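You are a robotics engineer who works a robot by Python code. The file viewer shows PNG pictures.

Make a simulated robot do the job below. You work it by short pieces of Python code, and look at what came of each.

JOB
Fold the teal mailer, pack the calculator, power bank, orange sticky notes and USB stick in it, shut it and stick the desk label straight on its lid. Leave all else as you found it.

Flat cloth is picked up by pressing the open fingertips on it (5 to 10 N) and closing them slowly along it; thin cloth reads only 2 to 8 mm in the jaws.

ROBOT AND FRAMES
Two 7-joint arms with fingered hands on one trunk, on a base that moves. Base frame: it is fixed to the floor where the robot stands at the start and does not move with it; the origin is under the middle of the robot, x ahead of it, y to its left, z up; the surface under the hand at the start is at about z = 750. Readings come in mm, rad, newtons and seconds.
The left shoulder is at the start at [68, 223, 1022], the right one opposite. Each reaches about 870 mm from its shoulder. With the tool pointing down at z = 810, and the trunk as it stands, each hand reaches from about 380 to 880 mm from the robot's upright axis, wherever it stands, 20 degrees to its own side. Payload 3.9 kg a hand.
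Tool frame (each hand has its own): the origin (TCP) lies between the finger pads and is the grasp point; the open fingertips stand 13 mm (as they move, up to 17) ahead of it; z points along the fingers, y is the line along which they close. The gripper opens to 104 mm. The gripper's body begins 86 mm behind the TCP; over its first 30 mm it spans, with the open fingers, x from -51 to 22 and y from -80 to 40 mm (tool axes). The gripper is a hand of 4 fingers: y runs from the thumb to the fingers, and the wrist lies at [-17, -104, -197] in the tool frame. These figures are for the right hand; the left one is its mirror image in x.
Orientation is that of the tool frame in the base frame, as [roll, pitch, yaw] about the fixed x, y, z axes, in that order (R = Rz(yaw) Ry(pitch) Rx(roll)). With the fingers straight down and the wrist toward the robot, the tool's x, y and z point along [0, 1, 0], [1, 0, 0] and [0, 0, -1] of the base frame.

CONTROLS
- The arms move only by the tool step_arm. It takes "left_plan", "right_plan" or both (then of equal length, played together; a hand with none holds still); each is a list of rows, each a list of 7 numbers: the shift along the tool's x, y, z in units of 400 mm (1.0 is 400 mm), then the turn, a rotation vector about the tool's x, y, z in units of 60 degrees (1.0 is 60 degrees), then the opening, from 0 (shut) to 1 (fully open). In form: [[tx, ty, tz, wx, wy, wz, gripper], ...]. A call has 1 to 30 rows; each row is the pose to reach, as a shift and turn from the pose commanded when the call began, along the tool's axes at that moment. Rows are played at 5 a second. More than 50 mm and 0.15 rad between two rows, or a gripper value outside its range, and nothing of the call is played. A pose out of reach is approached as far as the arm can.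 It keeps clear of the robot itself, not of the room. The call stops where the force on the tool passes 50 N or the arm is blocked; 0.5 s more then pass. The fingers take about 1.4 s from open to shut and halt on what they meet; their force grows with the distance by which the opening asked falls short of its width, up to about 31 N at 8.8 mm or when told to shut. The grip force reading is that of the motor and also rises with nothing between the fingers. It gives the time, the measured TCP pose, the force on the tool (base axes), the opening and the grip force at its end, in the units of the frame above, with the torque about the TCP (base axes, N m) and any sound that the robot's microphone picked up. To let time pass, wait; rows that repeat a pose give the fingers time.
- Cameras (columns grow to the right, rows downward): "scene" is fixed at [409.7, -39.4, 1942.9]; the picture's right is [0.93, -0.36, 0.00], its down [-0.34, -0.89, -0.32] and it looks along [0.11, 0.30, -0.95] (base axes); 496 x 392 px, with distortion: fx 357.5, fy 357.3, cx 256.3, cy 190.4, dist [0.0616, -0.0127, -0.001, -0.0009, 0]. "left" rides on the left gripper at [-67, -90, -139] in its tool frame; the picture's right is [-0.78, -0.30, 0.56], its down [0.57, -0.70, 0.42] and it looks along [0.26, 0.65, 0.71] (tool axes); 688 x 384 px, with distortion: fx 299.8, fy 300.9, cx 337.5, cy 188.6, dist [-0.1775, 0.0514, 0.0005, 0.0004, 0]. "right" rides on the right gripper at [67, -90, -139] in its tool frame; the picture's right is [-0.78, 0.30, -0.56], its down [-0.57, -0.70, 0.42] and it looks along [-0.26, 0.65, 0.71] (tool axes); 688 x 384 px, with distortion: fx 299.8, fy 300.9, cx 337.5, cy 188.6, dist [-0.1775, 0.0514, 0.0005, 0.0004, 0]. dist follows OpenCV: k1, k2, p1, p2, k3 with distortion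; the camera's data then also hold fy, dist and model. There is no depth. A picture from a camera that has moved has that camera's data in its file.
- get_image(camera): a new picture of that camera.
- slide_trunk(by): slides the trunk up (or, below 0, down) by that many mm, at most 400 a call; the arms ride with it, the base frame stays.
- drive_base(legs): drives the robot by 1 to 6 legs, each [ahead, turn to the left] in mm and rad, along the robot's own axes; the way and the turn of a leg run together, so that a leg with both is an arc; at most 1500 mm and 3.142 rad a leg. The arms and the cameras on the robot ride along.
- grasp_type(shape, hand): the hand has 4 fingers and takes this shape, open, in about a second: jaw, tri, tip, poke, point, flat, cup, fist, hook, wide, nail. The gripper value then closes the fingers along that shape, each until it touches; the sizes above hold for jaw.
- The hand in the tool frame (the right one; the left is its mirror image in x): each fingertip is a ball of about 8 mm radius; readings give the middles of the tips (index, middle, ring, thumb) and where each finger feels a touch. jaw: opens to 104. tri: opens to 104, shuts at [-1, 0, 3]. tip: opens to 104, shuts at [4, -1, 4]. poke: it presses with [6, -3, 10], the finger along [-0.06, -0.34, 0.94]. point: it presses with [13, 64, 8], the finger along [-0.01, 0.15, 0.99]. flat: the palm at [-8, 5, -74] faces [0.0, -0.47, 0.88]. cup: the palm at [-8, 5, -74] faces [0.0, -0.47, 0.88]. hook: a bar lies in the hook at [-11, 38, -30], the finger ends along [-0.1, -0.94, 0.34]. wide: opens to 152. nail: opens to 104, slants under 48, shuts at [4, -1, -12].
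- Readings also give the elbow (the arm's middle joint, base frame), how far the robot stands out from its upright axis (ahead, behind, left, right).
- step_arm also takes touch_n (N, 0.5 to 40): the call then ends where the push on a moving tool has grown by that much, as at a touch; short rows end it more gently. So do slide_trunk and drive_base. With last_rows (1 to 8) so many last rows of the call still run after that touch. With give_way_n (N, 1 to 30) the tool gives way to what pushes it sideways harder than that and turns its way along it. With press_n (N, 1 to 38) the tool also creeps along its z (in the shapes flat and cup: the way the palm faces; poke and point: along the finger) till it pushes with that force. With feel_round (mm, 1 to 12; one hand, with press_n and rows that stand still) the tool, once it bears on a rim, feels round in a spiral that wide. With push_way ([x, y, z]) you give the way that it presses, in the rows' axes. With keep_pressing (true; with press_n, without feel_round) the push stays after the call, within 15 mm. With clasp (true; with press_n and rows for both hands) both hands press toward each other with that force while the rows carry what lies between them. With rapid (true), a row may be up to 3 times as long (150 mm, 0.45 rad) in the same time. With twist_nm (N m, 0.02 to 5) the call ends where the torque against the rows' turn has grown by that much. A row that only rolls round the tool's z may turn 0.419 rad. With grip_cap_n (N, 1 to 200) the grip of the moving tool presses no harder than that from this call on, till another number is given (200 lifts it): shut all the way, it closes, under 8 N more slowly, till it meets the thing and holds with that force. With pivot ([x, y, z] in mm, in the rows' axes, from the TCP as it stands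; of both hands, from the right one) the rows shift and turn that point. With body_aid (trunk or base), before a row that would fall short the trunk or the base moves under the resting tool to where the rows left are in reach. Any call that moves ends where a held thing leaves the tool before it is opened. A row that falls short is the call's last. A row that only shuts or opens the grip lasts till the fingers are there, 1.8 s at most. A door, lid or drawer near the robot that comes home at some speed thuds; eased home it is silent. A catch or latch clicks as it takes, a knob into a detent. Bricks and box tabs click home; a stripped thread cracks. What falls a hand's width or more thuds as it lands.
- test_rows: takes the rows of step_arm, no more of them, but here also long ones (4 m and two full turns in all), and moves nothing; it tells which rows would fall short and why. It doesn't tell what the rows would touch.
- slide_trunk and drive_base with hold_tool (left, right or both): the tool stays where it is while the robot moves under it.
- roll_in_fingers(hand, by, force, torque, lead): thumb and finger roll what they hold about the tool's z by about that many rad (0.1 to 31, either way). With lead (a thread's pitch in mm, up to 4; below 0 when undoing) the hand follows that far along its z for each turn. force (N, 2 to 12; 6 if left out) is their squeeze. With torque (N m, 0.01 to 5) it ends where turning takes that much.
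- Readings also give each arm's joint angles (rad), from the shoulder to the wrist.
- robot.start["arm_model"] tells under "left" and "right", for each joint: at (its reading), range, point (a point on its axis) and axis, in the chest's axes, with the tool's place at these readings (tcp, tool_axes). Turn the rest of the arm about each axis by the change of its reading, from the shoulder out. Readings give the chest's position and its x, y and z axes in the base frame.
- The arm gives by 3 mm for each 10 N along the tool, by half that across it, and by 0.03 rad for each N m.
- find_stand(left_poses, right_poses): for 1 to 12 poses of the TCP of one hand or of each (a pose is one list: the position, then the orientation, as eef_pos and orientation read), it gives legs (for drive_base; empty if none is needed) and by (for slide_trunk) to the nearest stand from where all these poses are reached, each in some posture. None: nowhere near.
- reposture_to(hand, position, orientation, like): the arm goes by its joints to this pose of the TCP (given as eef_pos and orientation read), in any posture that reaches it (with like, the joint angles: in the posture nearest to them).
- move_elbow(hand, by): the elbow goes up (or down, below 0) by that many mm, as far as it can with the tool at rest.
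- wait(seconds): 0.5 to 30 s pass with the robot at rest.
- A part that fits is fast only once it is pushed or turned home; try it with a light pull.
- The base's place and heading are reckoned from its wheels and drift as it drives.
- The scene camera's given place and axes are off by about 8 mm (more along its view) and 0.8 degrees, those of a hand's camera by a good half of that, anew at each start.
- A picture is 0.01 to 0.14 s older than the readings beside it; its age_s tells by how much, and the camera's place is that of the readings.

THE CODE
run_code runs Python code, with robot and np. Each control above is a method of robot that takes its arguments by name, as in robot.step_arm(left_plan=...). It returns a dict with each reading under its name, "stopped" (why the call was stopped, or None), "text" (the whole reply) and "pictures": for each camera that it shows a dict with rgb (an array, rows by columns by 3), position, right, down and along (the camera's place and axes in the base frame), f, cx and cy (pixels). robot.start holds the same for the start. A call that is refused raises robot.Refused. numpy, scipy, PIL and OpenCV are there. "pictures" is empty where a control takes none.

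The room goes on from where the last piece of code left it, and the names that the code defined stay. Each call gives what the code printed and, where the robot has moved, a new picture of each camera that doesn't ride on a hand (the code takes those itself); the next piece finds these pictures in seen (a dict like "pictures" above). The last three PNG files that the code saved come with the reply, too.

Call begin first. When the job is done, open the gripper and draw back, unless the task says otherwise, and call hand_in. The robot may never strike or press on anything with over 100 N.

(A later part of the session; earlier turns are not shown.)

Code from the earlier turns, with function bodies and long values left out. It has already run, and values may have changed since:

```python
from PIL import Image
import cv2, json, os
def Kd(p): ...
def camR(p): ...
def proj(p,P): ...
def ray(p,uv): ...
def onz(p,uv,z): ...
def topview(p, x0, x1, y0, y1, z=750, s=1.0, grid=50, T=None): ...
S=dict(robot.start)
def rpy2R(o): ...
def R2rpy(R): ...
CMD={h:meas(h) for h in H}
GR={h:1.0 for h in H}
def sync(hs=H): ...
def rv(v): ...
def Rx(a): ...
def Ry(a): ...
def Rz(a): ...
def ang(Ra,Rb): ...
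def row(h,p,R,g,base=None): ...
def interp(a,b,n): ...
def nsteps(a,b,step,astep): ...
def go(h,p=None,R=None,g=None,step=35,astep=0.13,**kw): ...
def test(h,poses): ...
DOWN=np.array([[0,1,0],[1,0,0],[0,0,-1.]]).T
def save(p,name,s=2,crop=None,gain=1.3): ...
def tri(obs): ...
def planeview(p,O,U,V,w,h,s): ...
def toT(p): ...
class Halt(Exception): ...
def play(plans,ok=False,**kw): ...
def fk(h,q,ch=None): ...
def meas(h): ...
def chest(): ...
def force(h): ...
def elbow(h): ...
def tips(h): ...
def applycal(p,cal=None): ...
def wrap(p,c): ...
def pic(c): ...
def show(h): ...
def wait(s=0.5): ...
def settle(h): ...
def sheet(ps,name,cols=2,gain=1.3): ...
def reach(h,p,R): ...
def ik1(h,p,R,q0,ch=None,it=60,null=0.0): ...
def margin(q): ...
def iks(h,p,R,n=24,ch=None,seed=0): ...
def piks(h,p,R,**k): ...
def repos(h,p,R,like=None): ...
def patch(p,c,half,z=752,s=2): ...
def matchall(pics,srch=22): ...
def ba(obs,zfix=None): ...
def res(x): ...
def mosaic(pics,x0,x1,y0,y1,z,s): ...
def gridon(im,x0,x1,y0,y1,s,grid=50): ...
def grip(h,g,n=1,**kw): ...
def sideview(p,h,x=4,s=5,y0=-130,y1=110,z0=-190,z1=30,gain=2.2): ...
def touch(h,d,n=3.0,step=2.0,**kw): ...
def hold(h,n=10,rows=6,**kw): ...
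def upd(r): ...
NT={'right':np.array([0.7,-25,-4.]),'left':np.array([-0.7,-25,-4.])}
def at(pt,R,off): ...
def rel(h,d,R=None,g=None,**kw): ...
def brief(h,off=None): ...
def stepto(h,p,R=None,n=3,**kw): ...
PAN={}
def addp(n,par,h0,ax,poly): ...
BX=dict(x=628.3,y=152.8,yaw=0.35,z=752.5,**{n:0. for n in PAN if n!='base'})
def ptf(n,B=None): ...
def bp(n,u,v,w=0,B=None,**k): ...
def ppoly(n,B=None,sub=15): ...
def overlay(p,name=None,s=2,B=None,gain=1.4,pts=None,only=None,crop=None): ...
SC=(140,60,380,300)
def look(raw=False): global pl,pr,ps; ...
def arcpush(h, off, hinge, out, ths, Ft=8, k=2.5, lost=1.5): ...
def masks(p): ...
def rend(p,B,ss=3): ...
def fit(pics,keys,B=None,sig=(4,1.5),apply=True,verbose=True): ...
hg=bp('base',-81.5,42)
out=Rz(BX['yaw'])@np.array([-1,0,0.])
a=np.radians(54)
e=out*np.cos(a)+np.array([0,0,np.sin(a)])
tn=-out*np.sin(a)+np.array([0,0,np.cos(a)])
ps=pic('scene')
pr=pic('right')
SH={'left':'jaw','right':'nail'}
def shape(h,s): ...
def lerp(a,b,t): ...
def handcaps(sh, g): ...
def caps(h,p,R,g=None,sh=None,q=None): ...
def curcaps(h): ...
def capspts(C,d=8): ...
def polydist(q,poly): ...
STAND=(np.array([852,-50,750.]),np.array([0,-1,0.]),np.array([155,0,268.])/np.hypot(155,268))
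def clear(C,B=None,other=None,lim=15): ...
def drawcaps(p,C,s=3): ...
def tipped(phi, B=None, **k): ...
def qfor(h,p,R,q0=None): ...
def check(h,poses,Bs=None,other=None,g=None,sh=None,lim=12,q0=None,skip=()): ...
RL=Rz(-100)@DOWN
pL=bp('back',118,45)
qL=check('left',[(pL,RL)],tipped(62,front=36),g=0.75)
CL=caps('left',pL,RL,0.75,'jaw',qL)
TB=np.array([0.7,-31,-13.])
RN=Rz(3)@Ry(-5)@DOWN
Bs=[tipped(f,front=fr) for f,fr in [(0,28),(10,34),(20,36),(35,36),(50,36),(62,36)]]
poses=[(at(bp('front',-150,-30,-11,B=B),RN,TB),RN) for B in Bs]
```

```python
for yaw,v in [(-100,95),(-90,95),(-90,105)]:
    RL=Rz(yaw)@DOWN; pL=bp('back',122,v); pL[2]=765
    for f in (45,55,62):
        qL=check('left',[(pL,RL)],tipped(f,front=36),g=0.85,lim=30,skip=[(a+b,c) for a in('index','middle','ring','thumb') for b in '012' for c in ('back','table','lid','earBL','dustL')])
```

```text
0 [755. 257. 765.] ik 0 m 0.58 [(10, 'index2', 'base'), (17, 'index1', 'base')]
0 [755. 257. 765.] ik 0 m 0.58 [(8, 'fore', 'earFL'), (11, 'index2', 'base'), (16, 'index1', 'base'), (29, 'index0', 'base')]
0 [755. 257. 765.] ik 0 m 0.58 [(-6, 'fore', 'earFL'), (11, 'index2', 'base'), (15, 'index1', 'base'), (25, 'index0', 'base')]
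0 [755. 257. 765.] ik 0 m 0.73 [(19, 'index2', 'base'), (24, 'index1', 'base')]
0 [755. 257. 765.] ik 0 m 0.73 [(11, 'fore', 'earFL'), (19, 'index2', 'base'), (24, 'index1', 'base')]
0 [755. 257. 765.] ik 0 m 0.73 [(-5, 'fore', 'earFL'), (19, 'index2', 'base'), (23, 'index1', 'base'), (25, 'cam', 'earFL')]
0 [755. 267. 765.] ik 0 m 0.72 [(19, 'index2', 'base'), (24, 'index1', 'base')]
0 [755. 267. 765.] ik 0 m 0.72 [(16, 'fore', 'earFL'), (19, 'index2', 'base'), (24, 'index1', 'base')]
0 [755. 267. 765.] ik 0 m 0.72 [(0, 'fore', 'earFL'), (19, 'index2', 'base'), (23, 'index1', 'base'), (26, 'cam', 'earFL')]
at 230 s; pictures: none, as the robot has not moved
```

```python
def release(h,dz=30):
    sync([h]); rel(h,[0,0,dz],step=12,verbose=False); wait(0.5); sync([h])
def holdat(h,p,R,g=None,n=22,zt=765.5,**kw):
    p=np.array(p,float)
    go(h,[p[0],p[1],max(CMD[h][0][2],zt+25)],R,g,verbose=False); go(h,[p[0],p[1],zt+8],verbose=False,step=15); wait(0.5)
    touch(h,[0,0,-16],n=3,step=1.5,verbose=False); hold(h,n)
release('left')
RL=Rz(-88)@DOWN; pL=bp('back',120,100)
holdat('left',pL,RL,0.85,25)
grip('right',0.44,3,verbose=False)
p0=at(bp('front',-150,-20,-11),RN,TB)
go('right',p0+[-32,0,60],RN); go('right',p0+[-32,0,2],step=15); wait(0.5); go('right',p0+[-2,0,-1],step=6); wait(0.5); brief('right',TB)
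look()
```

```text
STOPPED: stopped in row 9 (left hand): the force on the tool changed by as much as was asked; the commanded pose now lies on the row's line, as far along as the tool got
left t 237.6 pos [753.4 259.9 763.9] err [0. 0. 0.] aerr 0.000 F [-2.2  3.6 25.2] w 87.2 gf 0.1 elb [435. 484. 995.]
  touch [None, [7.6, 51.9, 12.9], None, [-3.7, -60.2, 9.4]]
right t 240.6 pos [492.1 130.2 823.9] err [-0.5  1.4 -0.5] aerr 0.004 F [ 0.4 -0.3 -0.5] w 45.5 gf 0.2 elb [ 407. -214. 1119.]
right t 241.7 pos [492.7 128.7 765.6] err [ 0.1 -0.1 -0.8] aerr 0.005 F [0.9 0.9 0.8] w 45.5 gf 0.1 elb [ 422. -206. 1088.]
right t 243.8 pos [523.9 128.8 762.4] err [ 1.3  0.  -1. ] aerr 0.005 F [-0.3 -0.8  0.3] w 45.5 gf 0.0 elb [ 421. -208. 1088.]
   [491.8 127.9 772.8] F [-0.2 -0.7  0.7] tips [9.8, 29.9, -13.0] [0.9, -32.7, -13.0] touch [None, None, None, [0.4, -26.7, -20.1]]
at 244 s; pictures: scene, a.png, b.png, c.png
```

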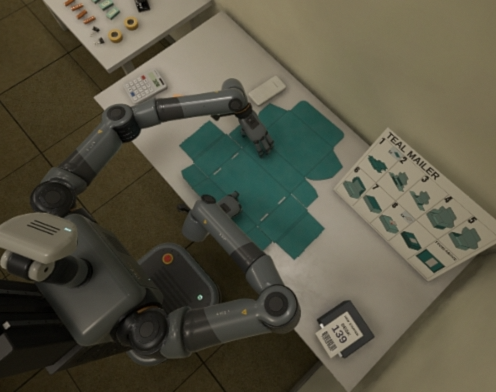

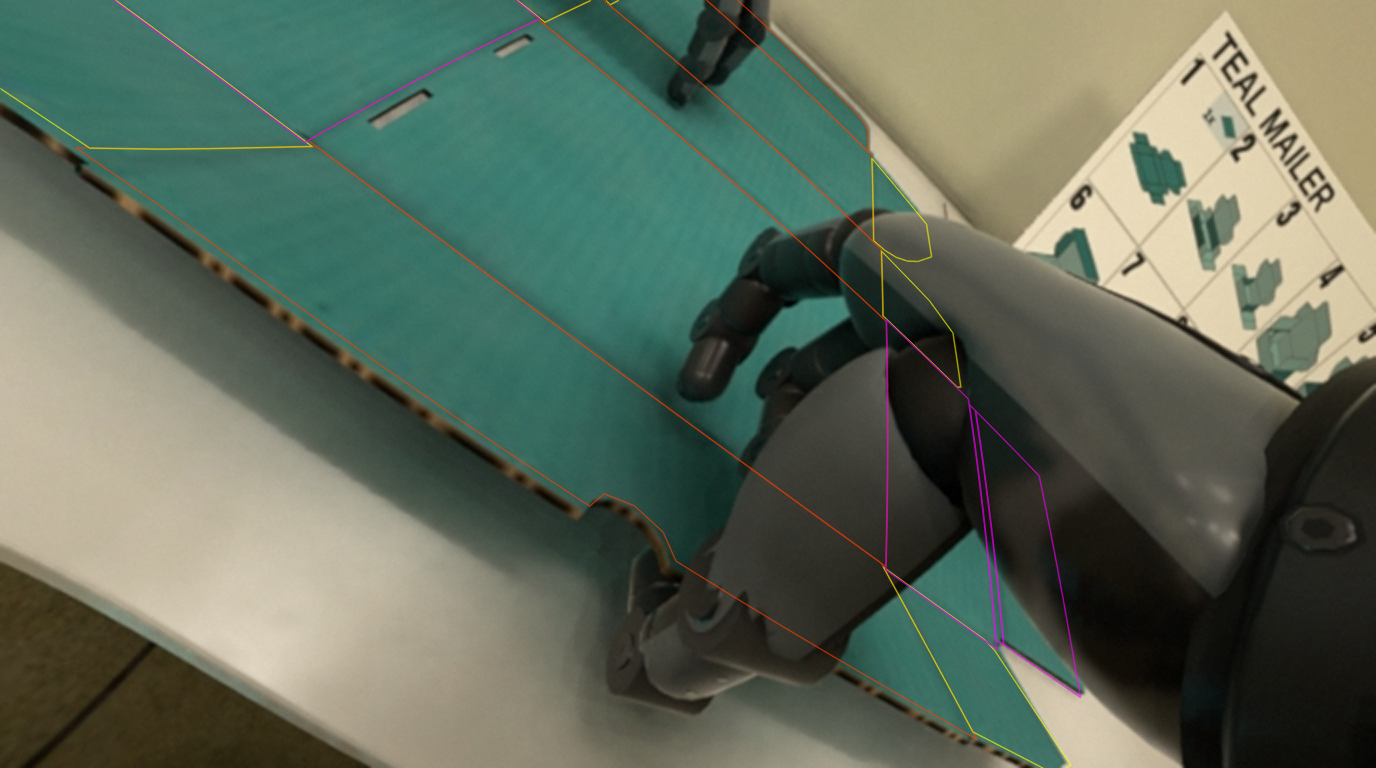

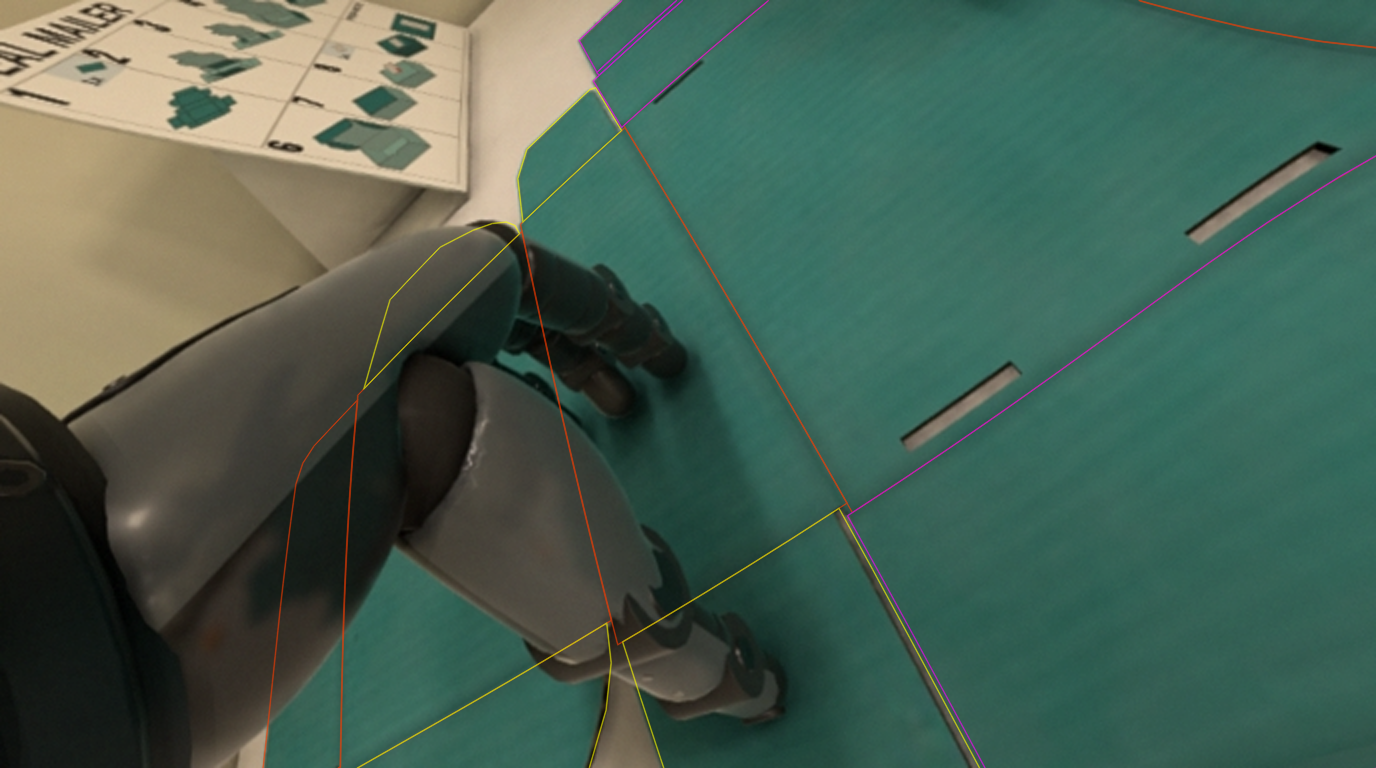

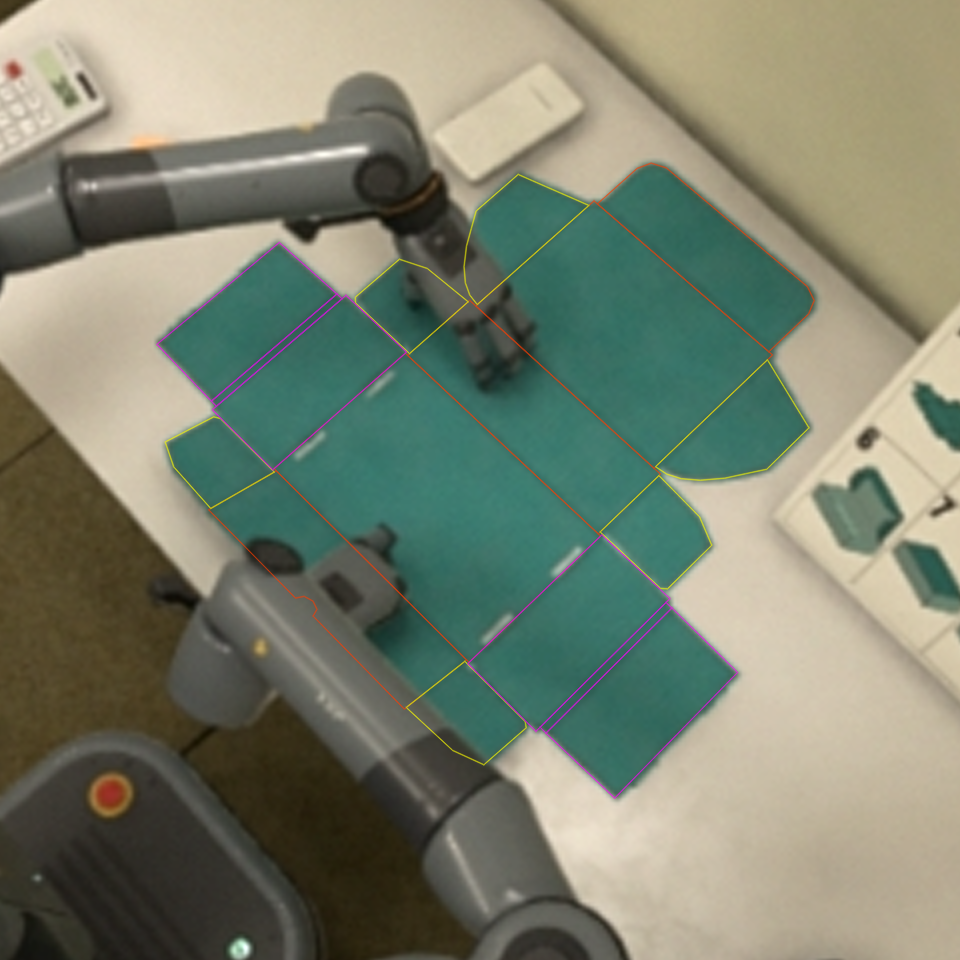

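```python
B0=dict(BX)
def vpose(f,fr): return at(bp('front',-149,-28,-11,B=tipped(f,B0,front=fr)),RN,TB)
go('right',vpose(0,26),step=4,verbose=False)
for f,fr in [(2,28),(5,29),(10,31),(15,32),(20,33),(25,34),(30,34)]:
    go('right',vpose(f,fr),step=7,verbose=False); brief('right',TB)
BX.update(tipped(30,B0,front=34)); look()
```

```text
[495.1 120.5 780. ] F [-0.6 -0.1 -1.1] tips [9.8, 29.9, -13.0] [-0.2, -31.8, -12.5] touch [None, None, None, [0.0, -28.5, -19.8]]
   [497.7 120.7 795.3] F [-0.4 -0.1 -0.4] tips [9.8, 29.9, -13.0] [0.3, -30.2, -13.0] touch [None, None, None, [-0.6, -26.3, -18.3]]
   [502.7 120.7 815.9] F [-1.1 -0.2 -0.5] tips [9.8, 29.9, -13.0] [0.2, -32.2, -13.3] touch [None, None, None, [-0.3, -26.7, -17.3]]
   [510.7 120.7 836.1] F [-0.9  0.1 -1.2] tips [9.8, 29.9, -13.0] [0.2, -32.2, -13.3] touch [None, None, None, [0.1, -25.5, -18.5]]
   [518.8 120.8 855.9] F [-1.4 -1.3 -1.5] tips [9.8, 29.9, -13.0] [0.2, -32.2, -13.3] touch [None, None, None, [0.3, -26.1, -17.3]]
   [529.3 122.  871.6] F [-2.1 -0.9 -0.6] tips [9.8, 29.9, -13.0] [0.2, -32.2, -13.3] touch [None, None, None, [0.1, -24.6, -15.3]]
   [542.4 122.1 888.6] F [-1.4 -1.  -1.3] tips [9.8, 29.9, -13.0] [1.4, -31.5, -13.4] touch [None, None, None, [0.5, -24.3, -16.0]]
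at 253 s; pictures: scene, a.png, b.png, c.png
```

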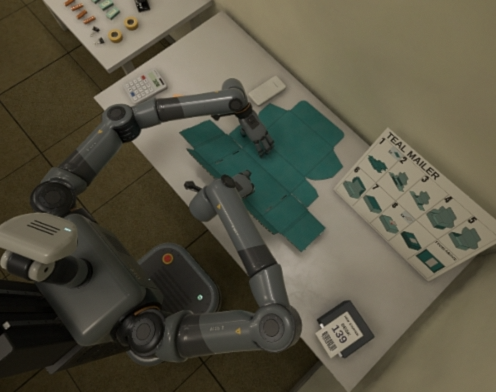

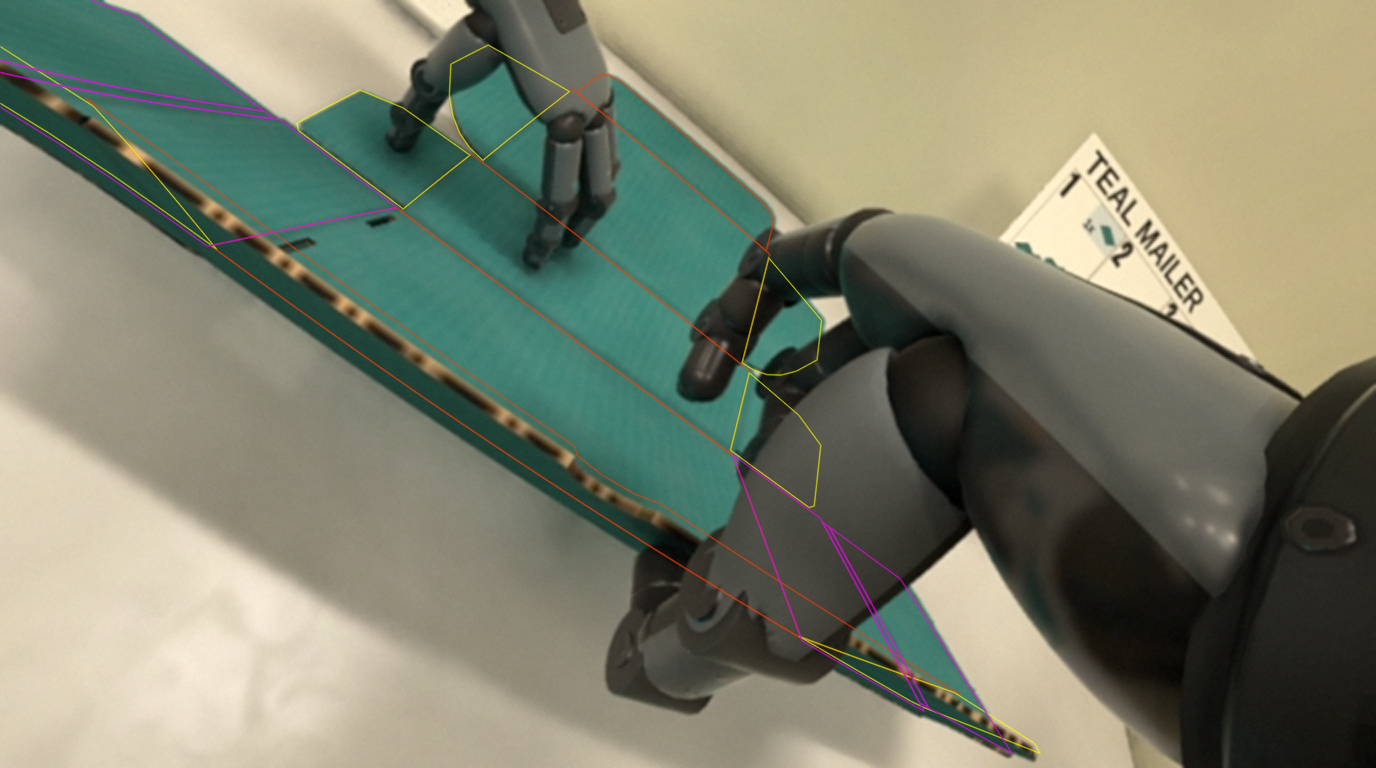

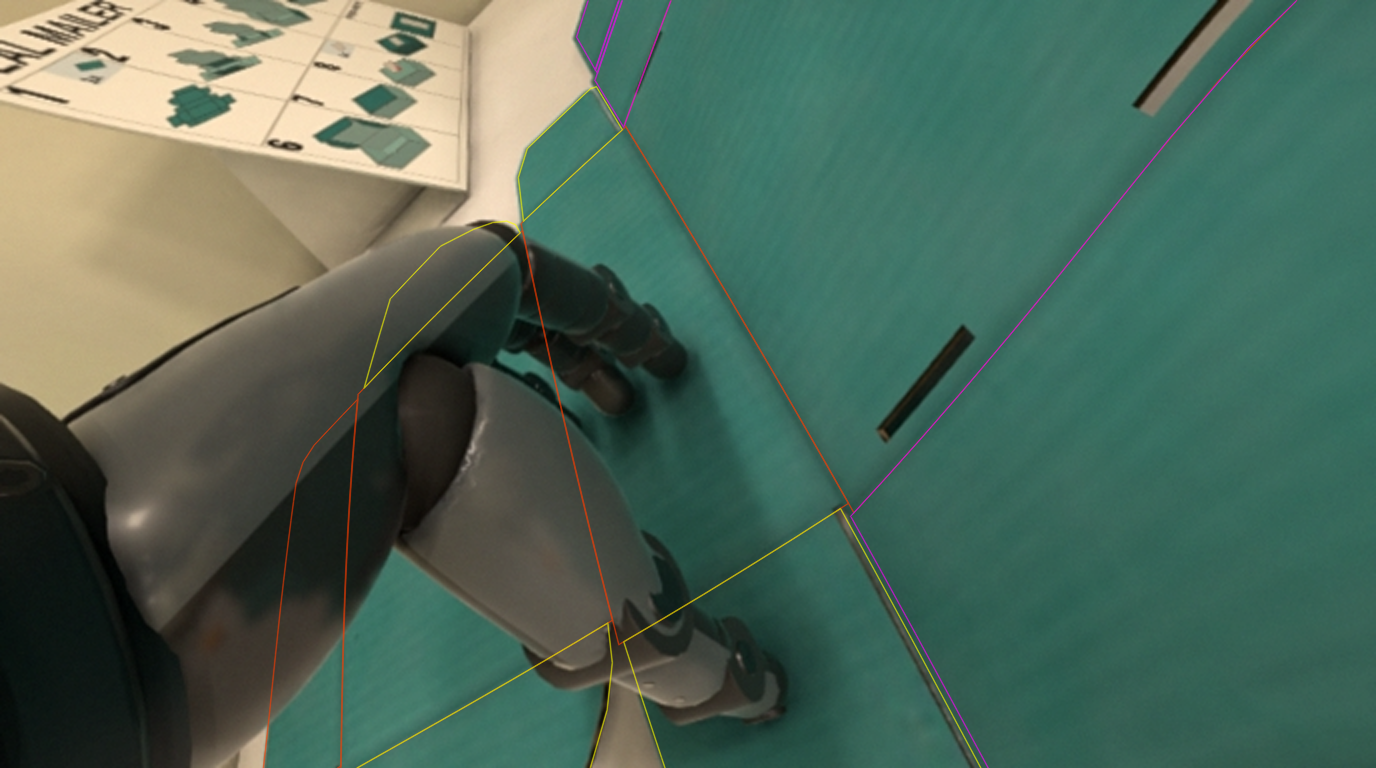

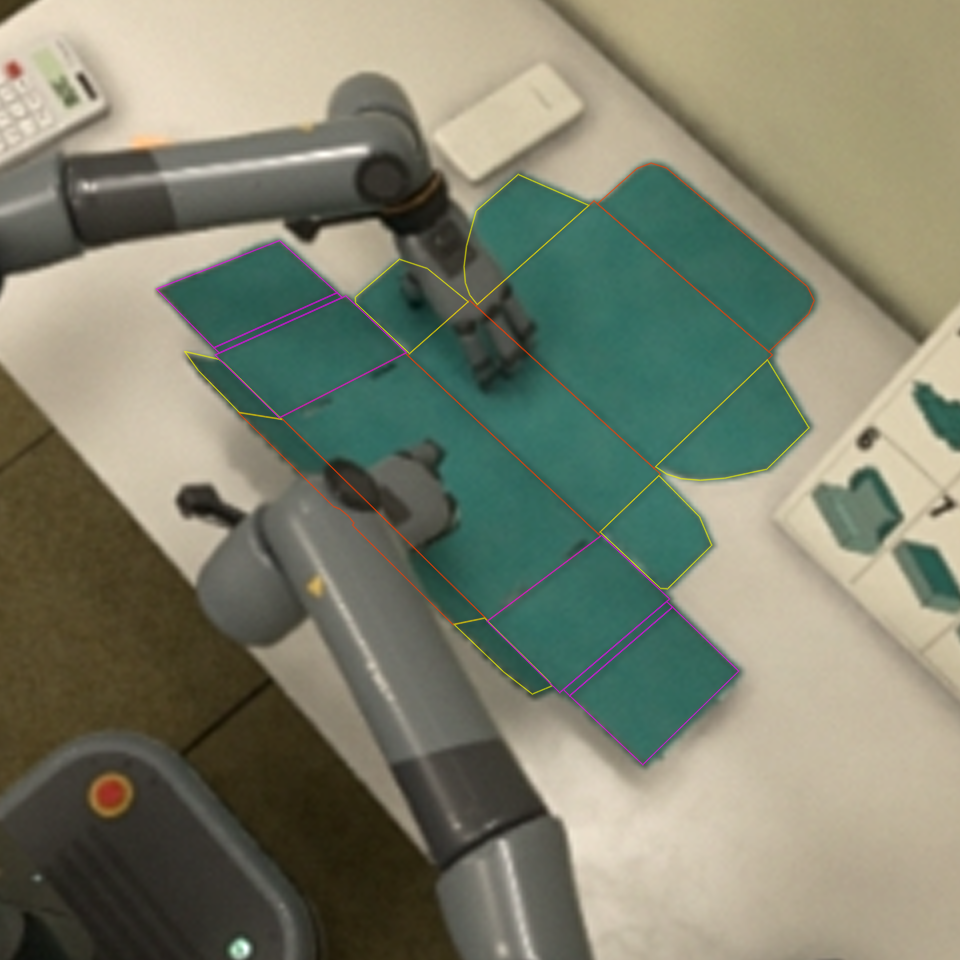

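```python
print([c for c in clear(curcaps('left'),tipped(58,B0,front=34),lim=30) if c[1][:4] in('fore','cam','j6','j7')])
for f in [36,42,48,53,58]:
    go('right',vpose(f,34),step=7,verbose=False); brief('right',TB)
BX.update(tipped(58,B0,front=34)); ps=pic('scene'); overlay(ps,'a.png',s=4,crop=SC)
for f,fr in [(50,31),(42,28),(36,27),(30,26),(26,26)]:
    go('right',vpose(f,fr),step=7,verbose=False); brief('right',TB)
BX.update(tipped(30,B0,front=26)); ps=pic('scene'); overlay(ps,'b.png',s=4,crop=SC); overlay(pic('right'),'c.png')
```

```text
[(8, 'fore', 'earFL')]
   [556.1 124.7 908.3] F [-0.9  0.4 -0.6] tips [9.8, 29.9, -13.0] [-0.6, -31.7, -13.1] touch [None, None, None, [0.1, -24.0, -15.0]]
   [574.  123.8 923.7] F [-1.8 -0.4 -1.4] tips [9.8, 29.9, -13.0] [0.2, -30.4, -12.9] touch [None, None, None, [0.2, -24.1, -15.1]]
   [593.  123.5 938.4] F [-1.  -0.1 -0.5] tips [9.8, 29.9, -13.0] [1.6, -31.9, -13.4] touch [None, None, None, [1.1, -24.4, -13.2]]
   [609.6 124.5 947.9] F [-1.5 -0.8  0.3] tips [9.8, 29.9, -13.0] [1.6, -31.9, -13.4] touch [None, None, None, [0.2, -23.9, -12.0]]
   [629.8 127.2 957.1] F [-1.5  0.3  0.5] tips [9.8, 29.9, -13.0] [0.6, -31.0, -12.1] touch [None, None, None, [0.4, -24.2, -11.5]]
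   [596.4 124.5 940.8] F [-1.4 -0.6  0.1] tips [9.8, 29.9, -13.0] [-0.7, -30.8, -12.8] touch [None, None, None, [1.6, -23.2, -13.1]]
   [566.9 123.5 920.4] F [-0.5 -0.2 -0.7] tips [9.8, 29.9, -13.0] [1.0, -31.1, -12.7] touch [None, None, None, [1.0, -24.1, -15.1]]
   [550.7 123.1 902.2] F [-1.1 -0.2  0.4] tips [9.8, 29.9, -13.0] [0.0, -30.8, -12.5] touch [None, None, None, [1.0, -24.2, -16.5]]
   [535.7 123.  883.1] F [ 0.3 -0.3 -0.1] tips [9.8, 29.9, -13.0] [1.4, -31.6, -12.8] touch None
   [526.4 121.7 870.1] F [0.4 0.2 0.4] tips [9.8, 29.9, -13.0] [1.4, -31.6, -12.8] touch None
at 267 s; pictures: scene, a.png, b.png, c.png
```

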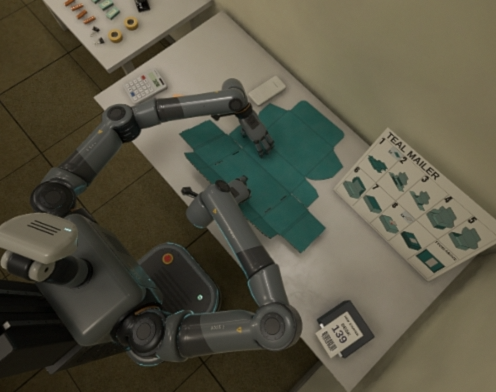

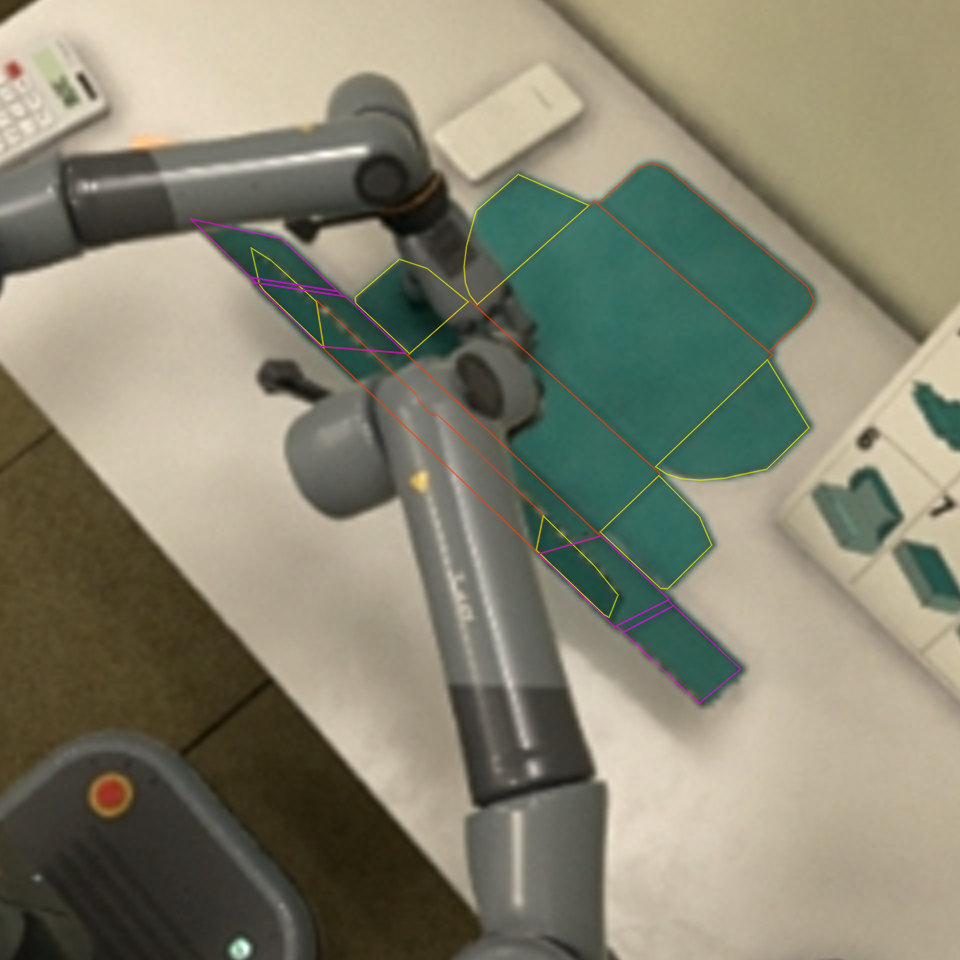

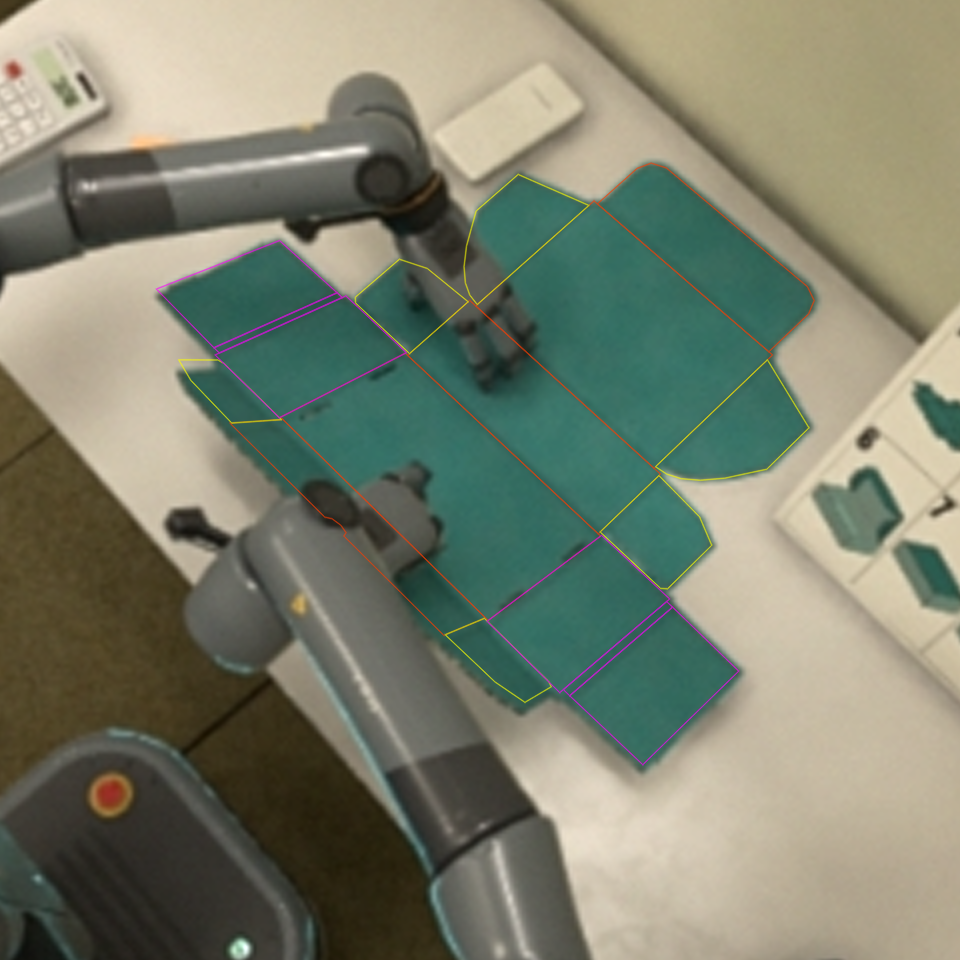

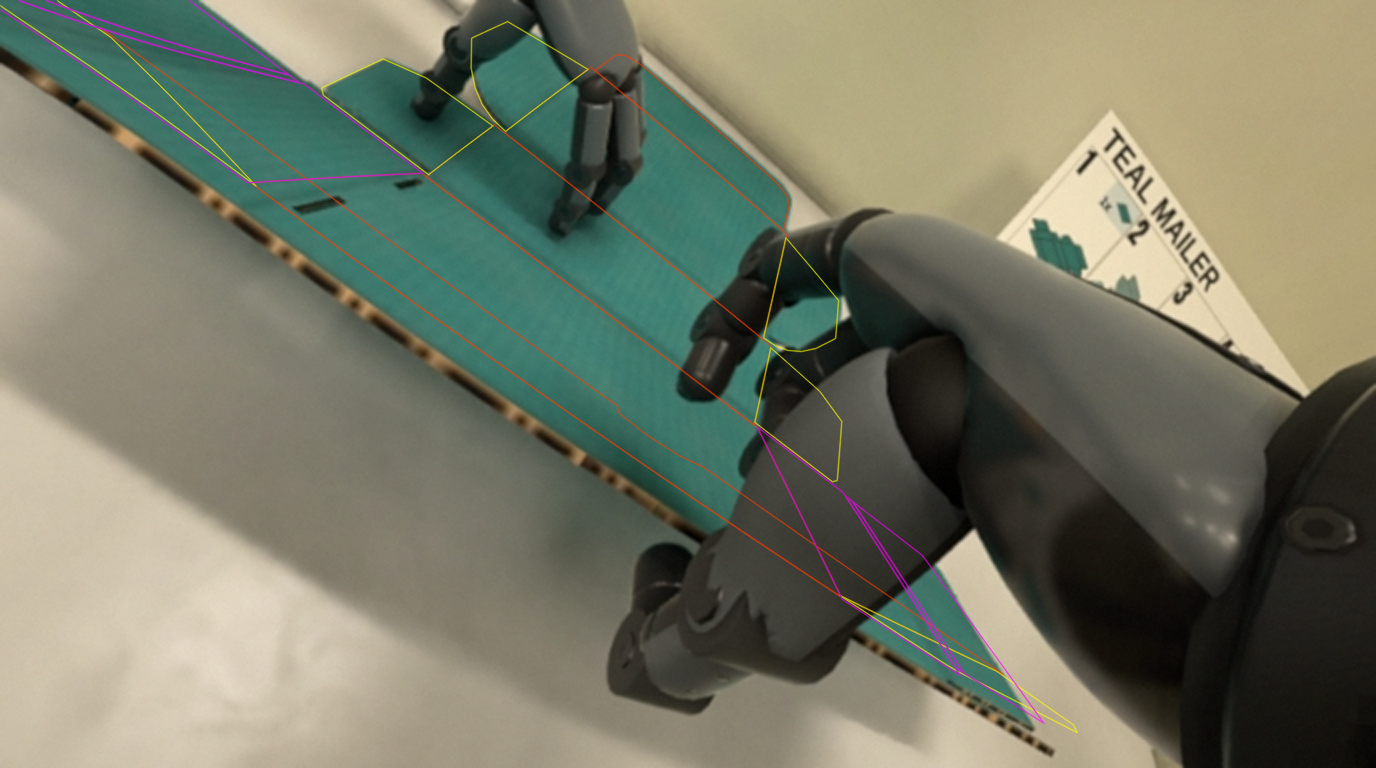

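```python
sync(['left']); rel('left',[0,0,15],step=3,verbose=False); rel('left',[0,20,70],step=12); wait(0.5); sync(['left']); brief('right',TB)
look()
```

```text
left t 270.0 pos [754.6 279.3 833.5] err [  1.7  -0.4 -15.9] aerr 0.026 F [-0.1  0.4 -0.6] w 86.9 gf 0.1 elb [ 427.  496. 1026.]
   [528.7 122.1 868.4] F [0.2 0.  0.2] tips [9.8, 29.9, -13.0] [1.4, -31.6, -12.8] touch None
at 271 s; pictures: scene, a.png, b.png, c.png
```

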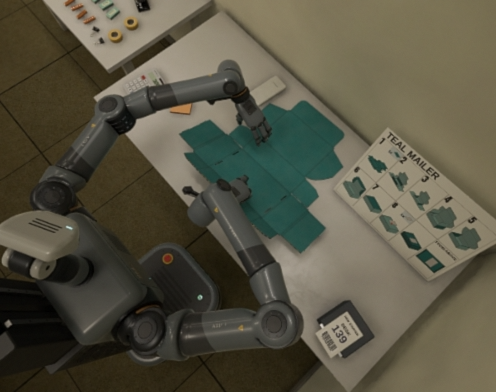

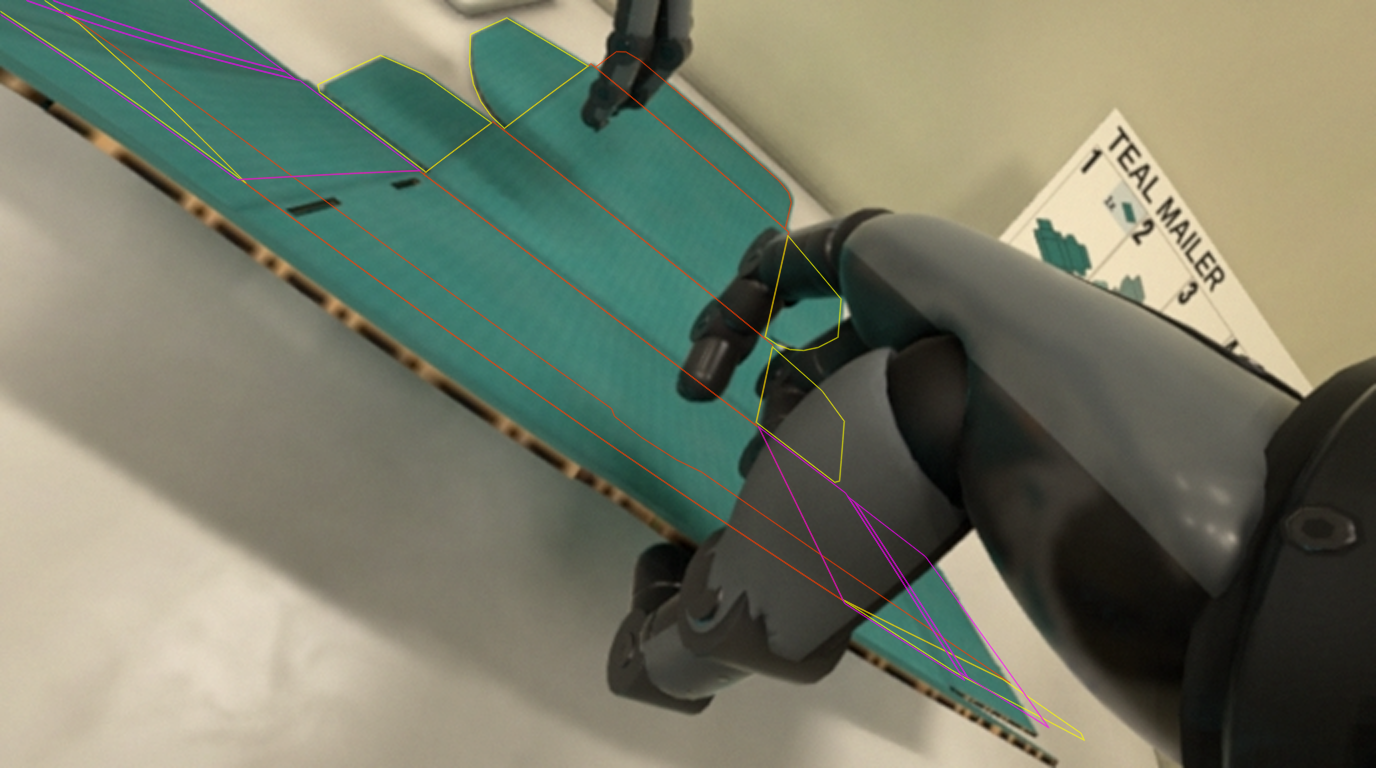

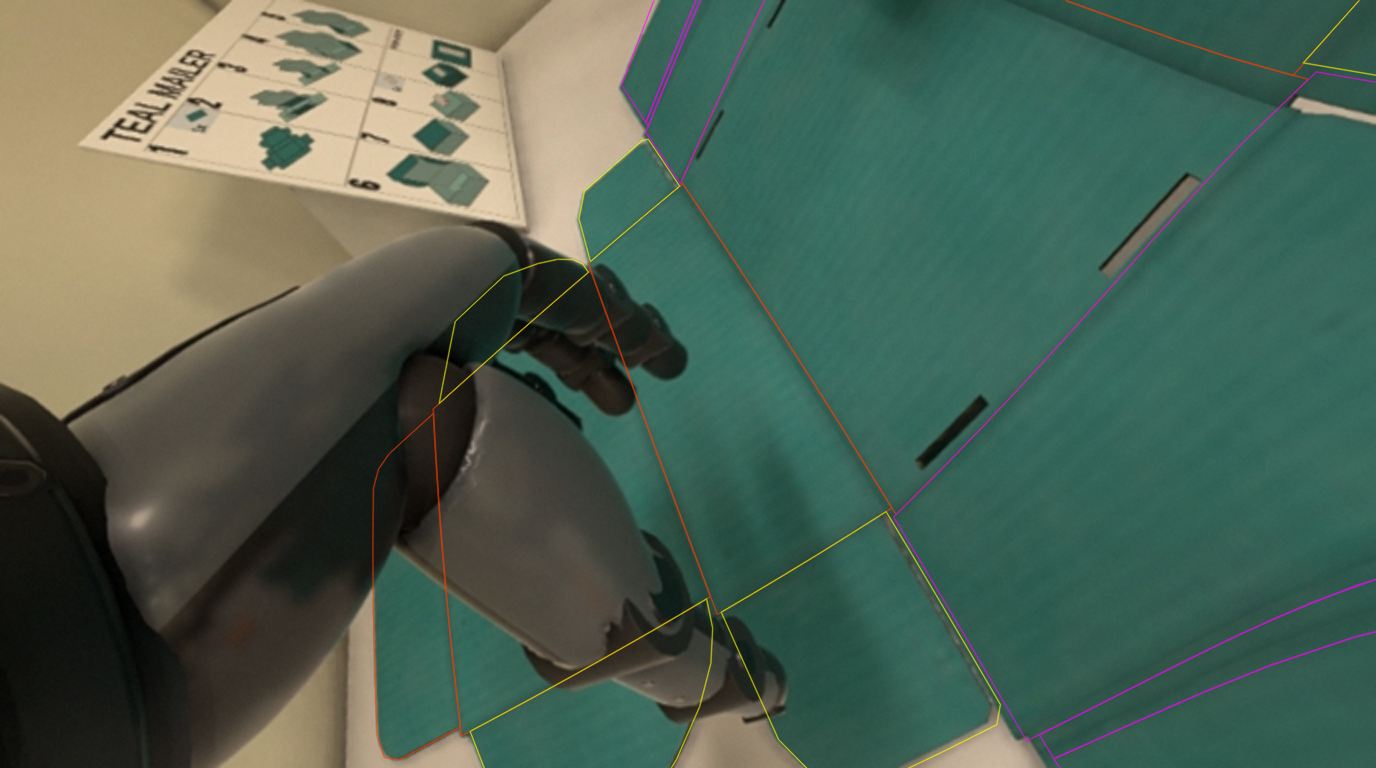

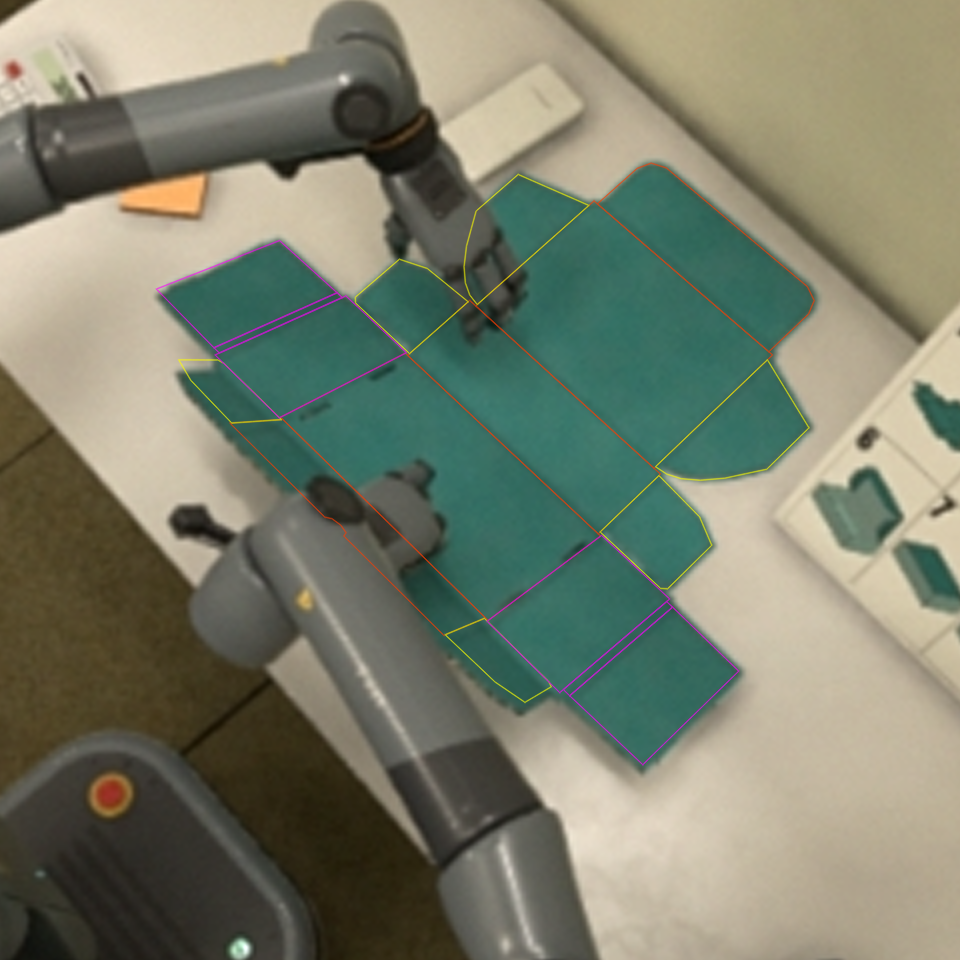

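```python
Bf=dict(B0,front=25,back=114,lid=20,tuck=6)
FING=[a+b for a in('index','middle','ring','thumb') for b in '012']
SK=[(f,c) for f in FING if f[-1]!='0' for c in ('table','base','sideL','stripL','innerL')]
for yaw in (-90,-70,-50):
  for u,v in [(-45,140),(-45,160),(-20,150),(-20,175)]:
    RL=Rz(yaw+3)@DOWN; pL=bp('base',u,v,B=B0); pL[2]=765
    print(yaw,u,v,end=' ');qL=check('left',[(pL,RL)],Bf,g=0.7,lim=30,skip=SK)
```

```text
-90 -45 140 0 [586. 293. 765.] ik 0 m 0.51 [(-19, 'flange', 'dustL'), (-10, 'j7', 'dustL'), (-5, 'palm', 'dustL'), (12, 'palm', 'lid'), (18, 'index2', 'front'), (20, 'ring0', 'lid'), (21, 'ring0', 'dustL')]
-90 -45 160 0 [585. 313. 765.] ik 0 m 0.51 [(-1, 'palm', 'dustL'), (1, 'flange', 'dustL'), (8, 'j7', 'dustL'), (18, 'index2', 'front'), (18, 'palm', 'lid'), (20, 'ring0', 'dustL'), (21, 'index2', 'earFL')]
-90 -20 150 0 [611. 304. 765.] ik 0 m 0.62 [(-17, 'palm', 'dustL'), (-4, 'flange', 'dustL'), (-3, 'palm', 'lid'), (2, 'ring0', 'dustL'), (2, 'ring0', 'lid'), (8, 'j7', 'dustL'), (15, 'thumb0', 'dustL')]
-90 -20 175 0 [609. 329. 765.] ik 0 m 0.62 [(-11, 'palm', 'dustL'), (2, 'ring0', 'dustL'), (17, 'ring0', 'lid'), (17, 'thumb0', 'dustL'), (18, 'palm', 'lid'), (19, 'flange', 'dustL'), (21, 'middle0', 'dustL')]
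-70 -45 140 0 [586. 293. 765.] ik 0 m 0.35 [(-10, 'flange', 'dustL'), (-7, 'j7', 'dustL'), (7, 'palm', 'dustL'), (10, 'palm', 'lid'), (12, 'ring0', 'dustL'), (13, 'ring0', 'lid'), (16, 'thumb2', 'earFL')]
-70 -45 160 0 [585. 313. 765.] ik 0 m 0.35 [(7, 'flange', 'dustL'), (8, 'palm', 'dustL'), (11, 'j7', 'dustL'), (12, 'ring0', 'dustL'), (17, 'thumb2', 'earFL'), (22, 'ring0', 'lid'), (23, 'palm', 'lid')]
-70 -20 150 0 [611. 304. 765.] ik 0 m 0.45 [(-10, 'palm', 'dustL'), (-7, 'flange', 'dustL'), (-6, 'ring0', 'dustL'), (-1, 'j7', 'dustL'), (4, 'ring0', 'lid'), (5, 'palm', 'lid'), (13, 'middle0', 'dustL')]
-70 -20 175 0 [609. 329. 765.] ik 0 m 0.46 [(-10, 'palm', 'dustL'), (-6, 'ring0', 'dustL'), (13, 'middle0', 'dustL'), (14, 'ring0', 'earBL'), (18, 'flange', 'dustL'), (19, 'palm', 'earBL'), (20, 'ring1', 'earBL')]
-50 -45 140 0 [586. 293. 765.] ik 0 m 0.23 [(2, 'flange', 'dustL'), (4, 'j7', 'dustL'), (4, 'thumb2', 'earFL'), (6, 'palm', 'dustL'), (9, 'ring0', 'dustL'), (17, 'ring0', 'lid'), (18, 'palm', 'lid')]
-50 -45 160 0 [585. 313. 765.] ik 0 m 0.22 [(4, 'thumb2', 'earFL'), (6, 'palm', 'dustL'), (9, 'ring0', 'dustL'), (13, 'flange', 'dustL'), (17, 'j7', 'dustL'), (18, 'thumb1', 'earFL'), (24, 'middle0', 'dustL')]
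-50 -20 150 0 [611. 304. 765.] ik 0 m 0.32 [(-12, 'palm', 'dustL'), (-9, 'ring0', 'dustL'), (-8, 'flange', 'dustL'), (-5, 'j7', 'dustL'), (6, 'middle0', 'dustL'), (7, 'ring0', 'earBL'), (12, 'middle0', 'lid')]
-50 -20 175 0 [609. 329. 765.] ik 0 m 0.32 [(-3, 'palm', 'dustL'), (-1, 'ring0', 'dustL'), (6, 'middle0', 'dustL'), (7, 'ring0', 'earBL'), (12, 'ring1', 'earBL'), (15, 'flange', 'dustL'), (17, 'j7', 'dustL')]
at 271 s; pictures: none, as the robot has not moved
```

```python
def goto(h,p=None,R=None,g=None,tol=1.5,**kw):
    p=CMD[h][0].copy() if p is None else np.array(p,float); R=CMD[h][1] if R is None else R
    kw.setdefault('verbose',False)
    go(h,p,R,g,**kw); wait(0.5)
    pm,Rm=meas(h)
    if (np.linalg.norm(pm-p)>2.5 or ang(Rm,R)>0.02) and np.linalg.norm(force(h))<2.5:
        print('resync',h,(pm-p).round(1),round(ang(Rm,R),3)); sync([h]); go(h,p,R,g,verbose=False); wait(0.5); show(h)
goto('right',CMD['right'][0]+[-35,0,-12],step=10); goto('right',CMD['right'][0]+[-10,0,70]); goto('right',[560,-20,980],DOWN)
RL=Rz(-70)@DOWN
def lp(f): 
    p=bp('base',-42,165,B=tipped(f,B0)); return p+[0,0,13]
goto('left',[680,320,900],RL,0.9); goto('left',lp(28)+[0,0,35]); print(tips('left'))
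for f in (28,22,16,10,5,2):
    go('left',lp(f)+[0,0,4],step=6,verbose=False); brief('left')
touch('left',[0,0,-14],n=3,step=1.5); hold('left',22)
BX=dict(B0,back=28,front=25,pitch=0); ps=pic('scene'); fit([ps,pic('right')],['x','y','yaw','back','lid','front']); look()
```

```text
resync right [ 2.6  1.5 -0.6] 0.008
right t 277.6 pos [558.7 -20.1 979.4] err [-1.3 -0.1 -0.6] aerr 0.003 F [ 0.1 -0.1  0.3] w 45.5 gf 0.2 elb [ 260. -317. 1147.]
resync left [ 0.1  2.6 -3. ] 0.005
left t 281.9 pos [602.  317.1 858.1] err [-0.2 -1.9 -0.4] aerr 0.007 F [-0.2  0.1 -0.4] w 92.3 gf 0.0 elb [ 298.  630. 1068.]
[[608.998 261.473 853.739]
 [631.02  269.972 854.043]
 [652.281 277.636 858.243]
 [582.362 369.759 855.971]]
   [602.6 317.1 828.4] F [-0.2 -0.2 -0.2] tips [-12.3, 54.7, 4.0] [-0.5, -56.2, 2.5] touch None
   [595.8 317.4 818.4] F [-0.1  0.   0.6] tips [-12.3, 54.7, 4.0] [-0.5, -56.2, 2.5] touch None
   [592.4 316.3 805. ] F [ 0.3 -0.4  0.7] tips [-12.3, 54.7, 4.0] [-0.5, -56.2, 2.5] touch None
   [589.2 315.4 792.4] F [-1.2 -0.6 -0.2] tips [-12.3, 54.7, 4.0] [-0.5, -56.2, 2.5] touch None
   [587.8 315.5 782.1] F [ 0.3 -0.3  0. ] tips [-12.3, 54.7, 4.0] [-0.5, -56.2, 2.5] touch None
   [587.9 315.1 776.1] F [ 0.2 -0.2 -0.5] tips [-12.3, 54.7, 4.0] [-0.5, -56.2, 2.5] touch None
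STOPPED: stopped in row 10 (left hand): the force on the tool changed by as much as was asked; the commanded pose now lies on the row's line, as far along as the tool got
left t 290.8 pos [587.9 315.6 765.6] err [0. 0. 0.] aerr 0.000 F [-0.5  0.1  2.1] w 93.2 gf 0.1 elb [ 301.  634. 1042.]
left t 292.5 pos [587.6 315.1 763.5] err [0. 0. 0.] aerr 0.000 F [-3.4  4.7 22.5] w 91.4 gf 0.0 elb [ 297.  635. 1039.]
  touch [None, [8.5, 55.1, 12.0], None, [-0.5, -57.0, 9.4]]
{'x': np.float64(639.4), 'y': np.float64(151.9), 'yaw': np.float64(3.2), 'back': np.float64(25.5), 'lid': np.float64(-0.5), 'front': np.float64(25.4)} sens [3.5 3.1 4.3 4.9 3.6 1.7]
at 292 s; pictures: scene, a.png, b.png, c.png
```

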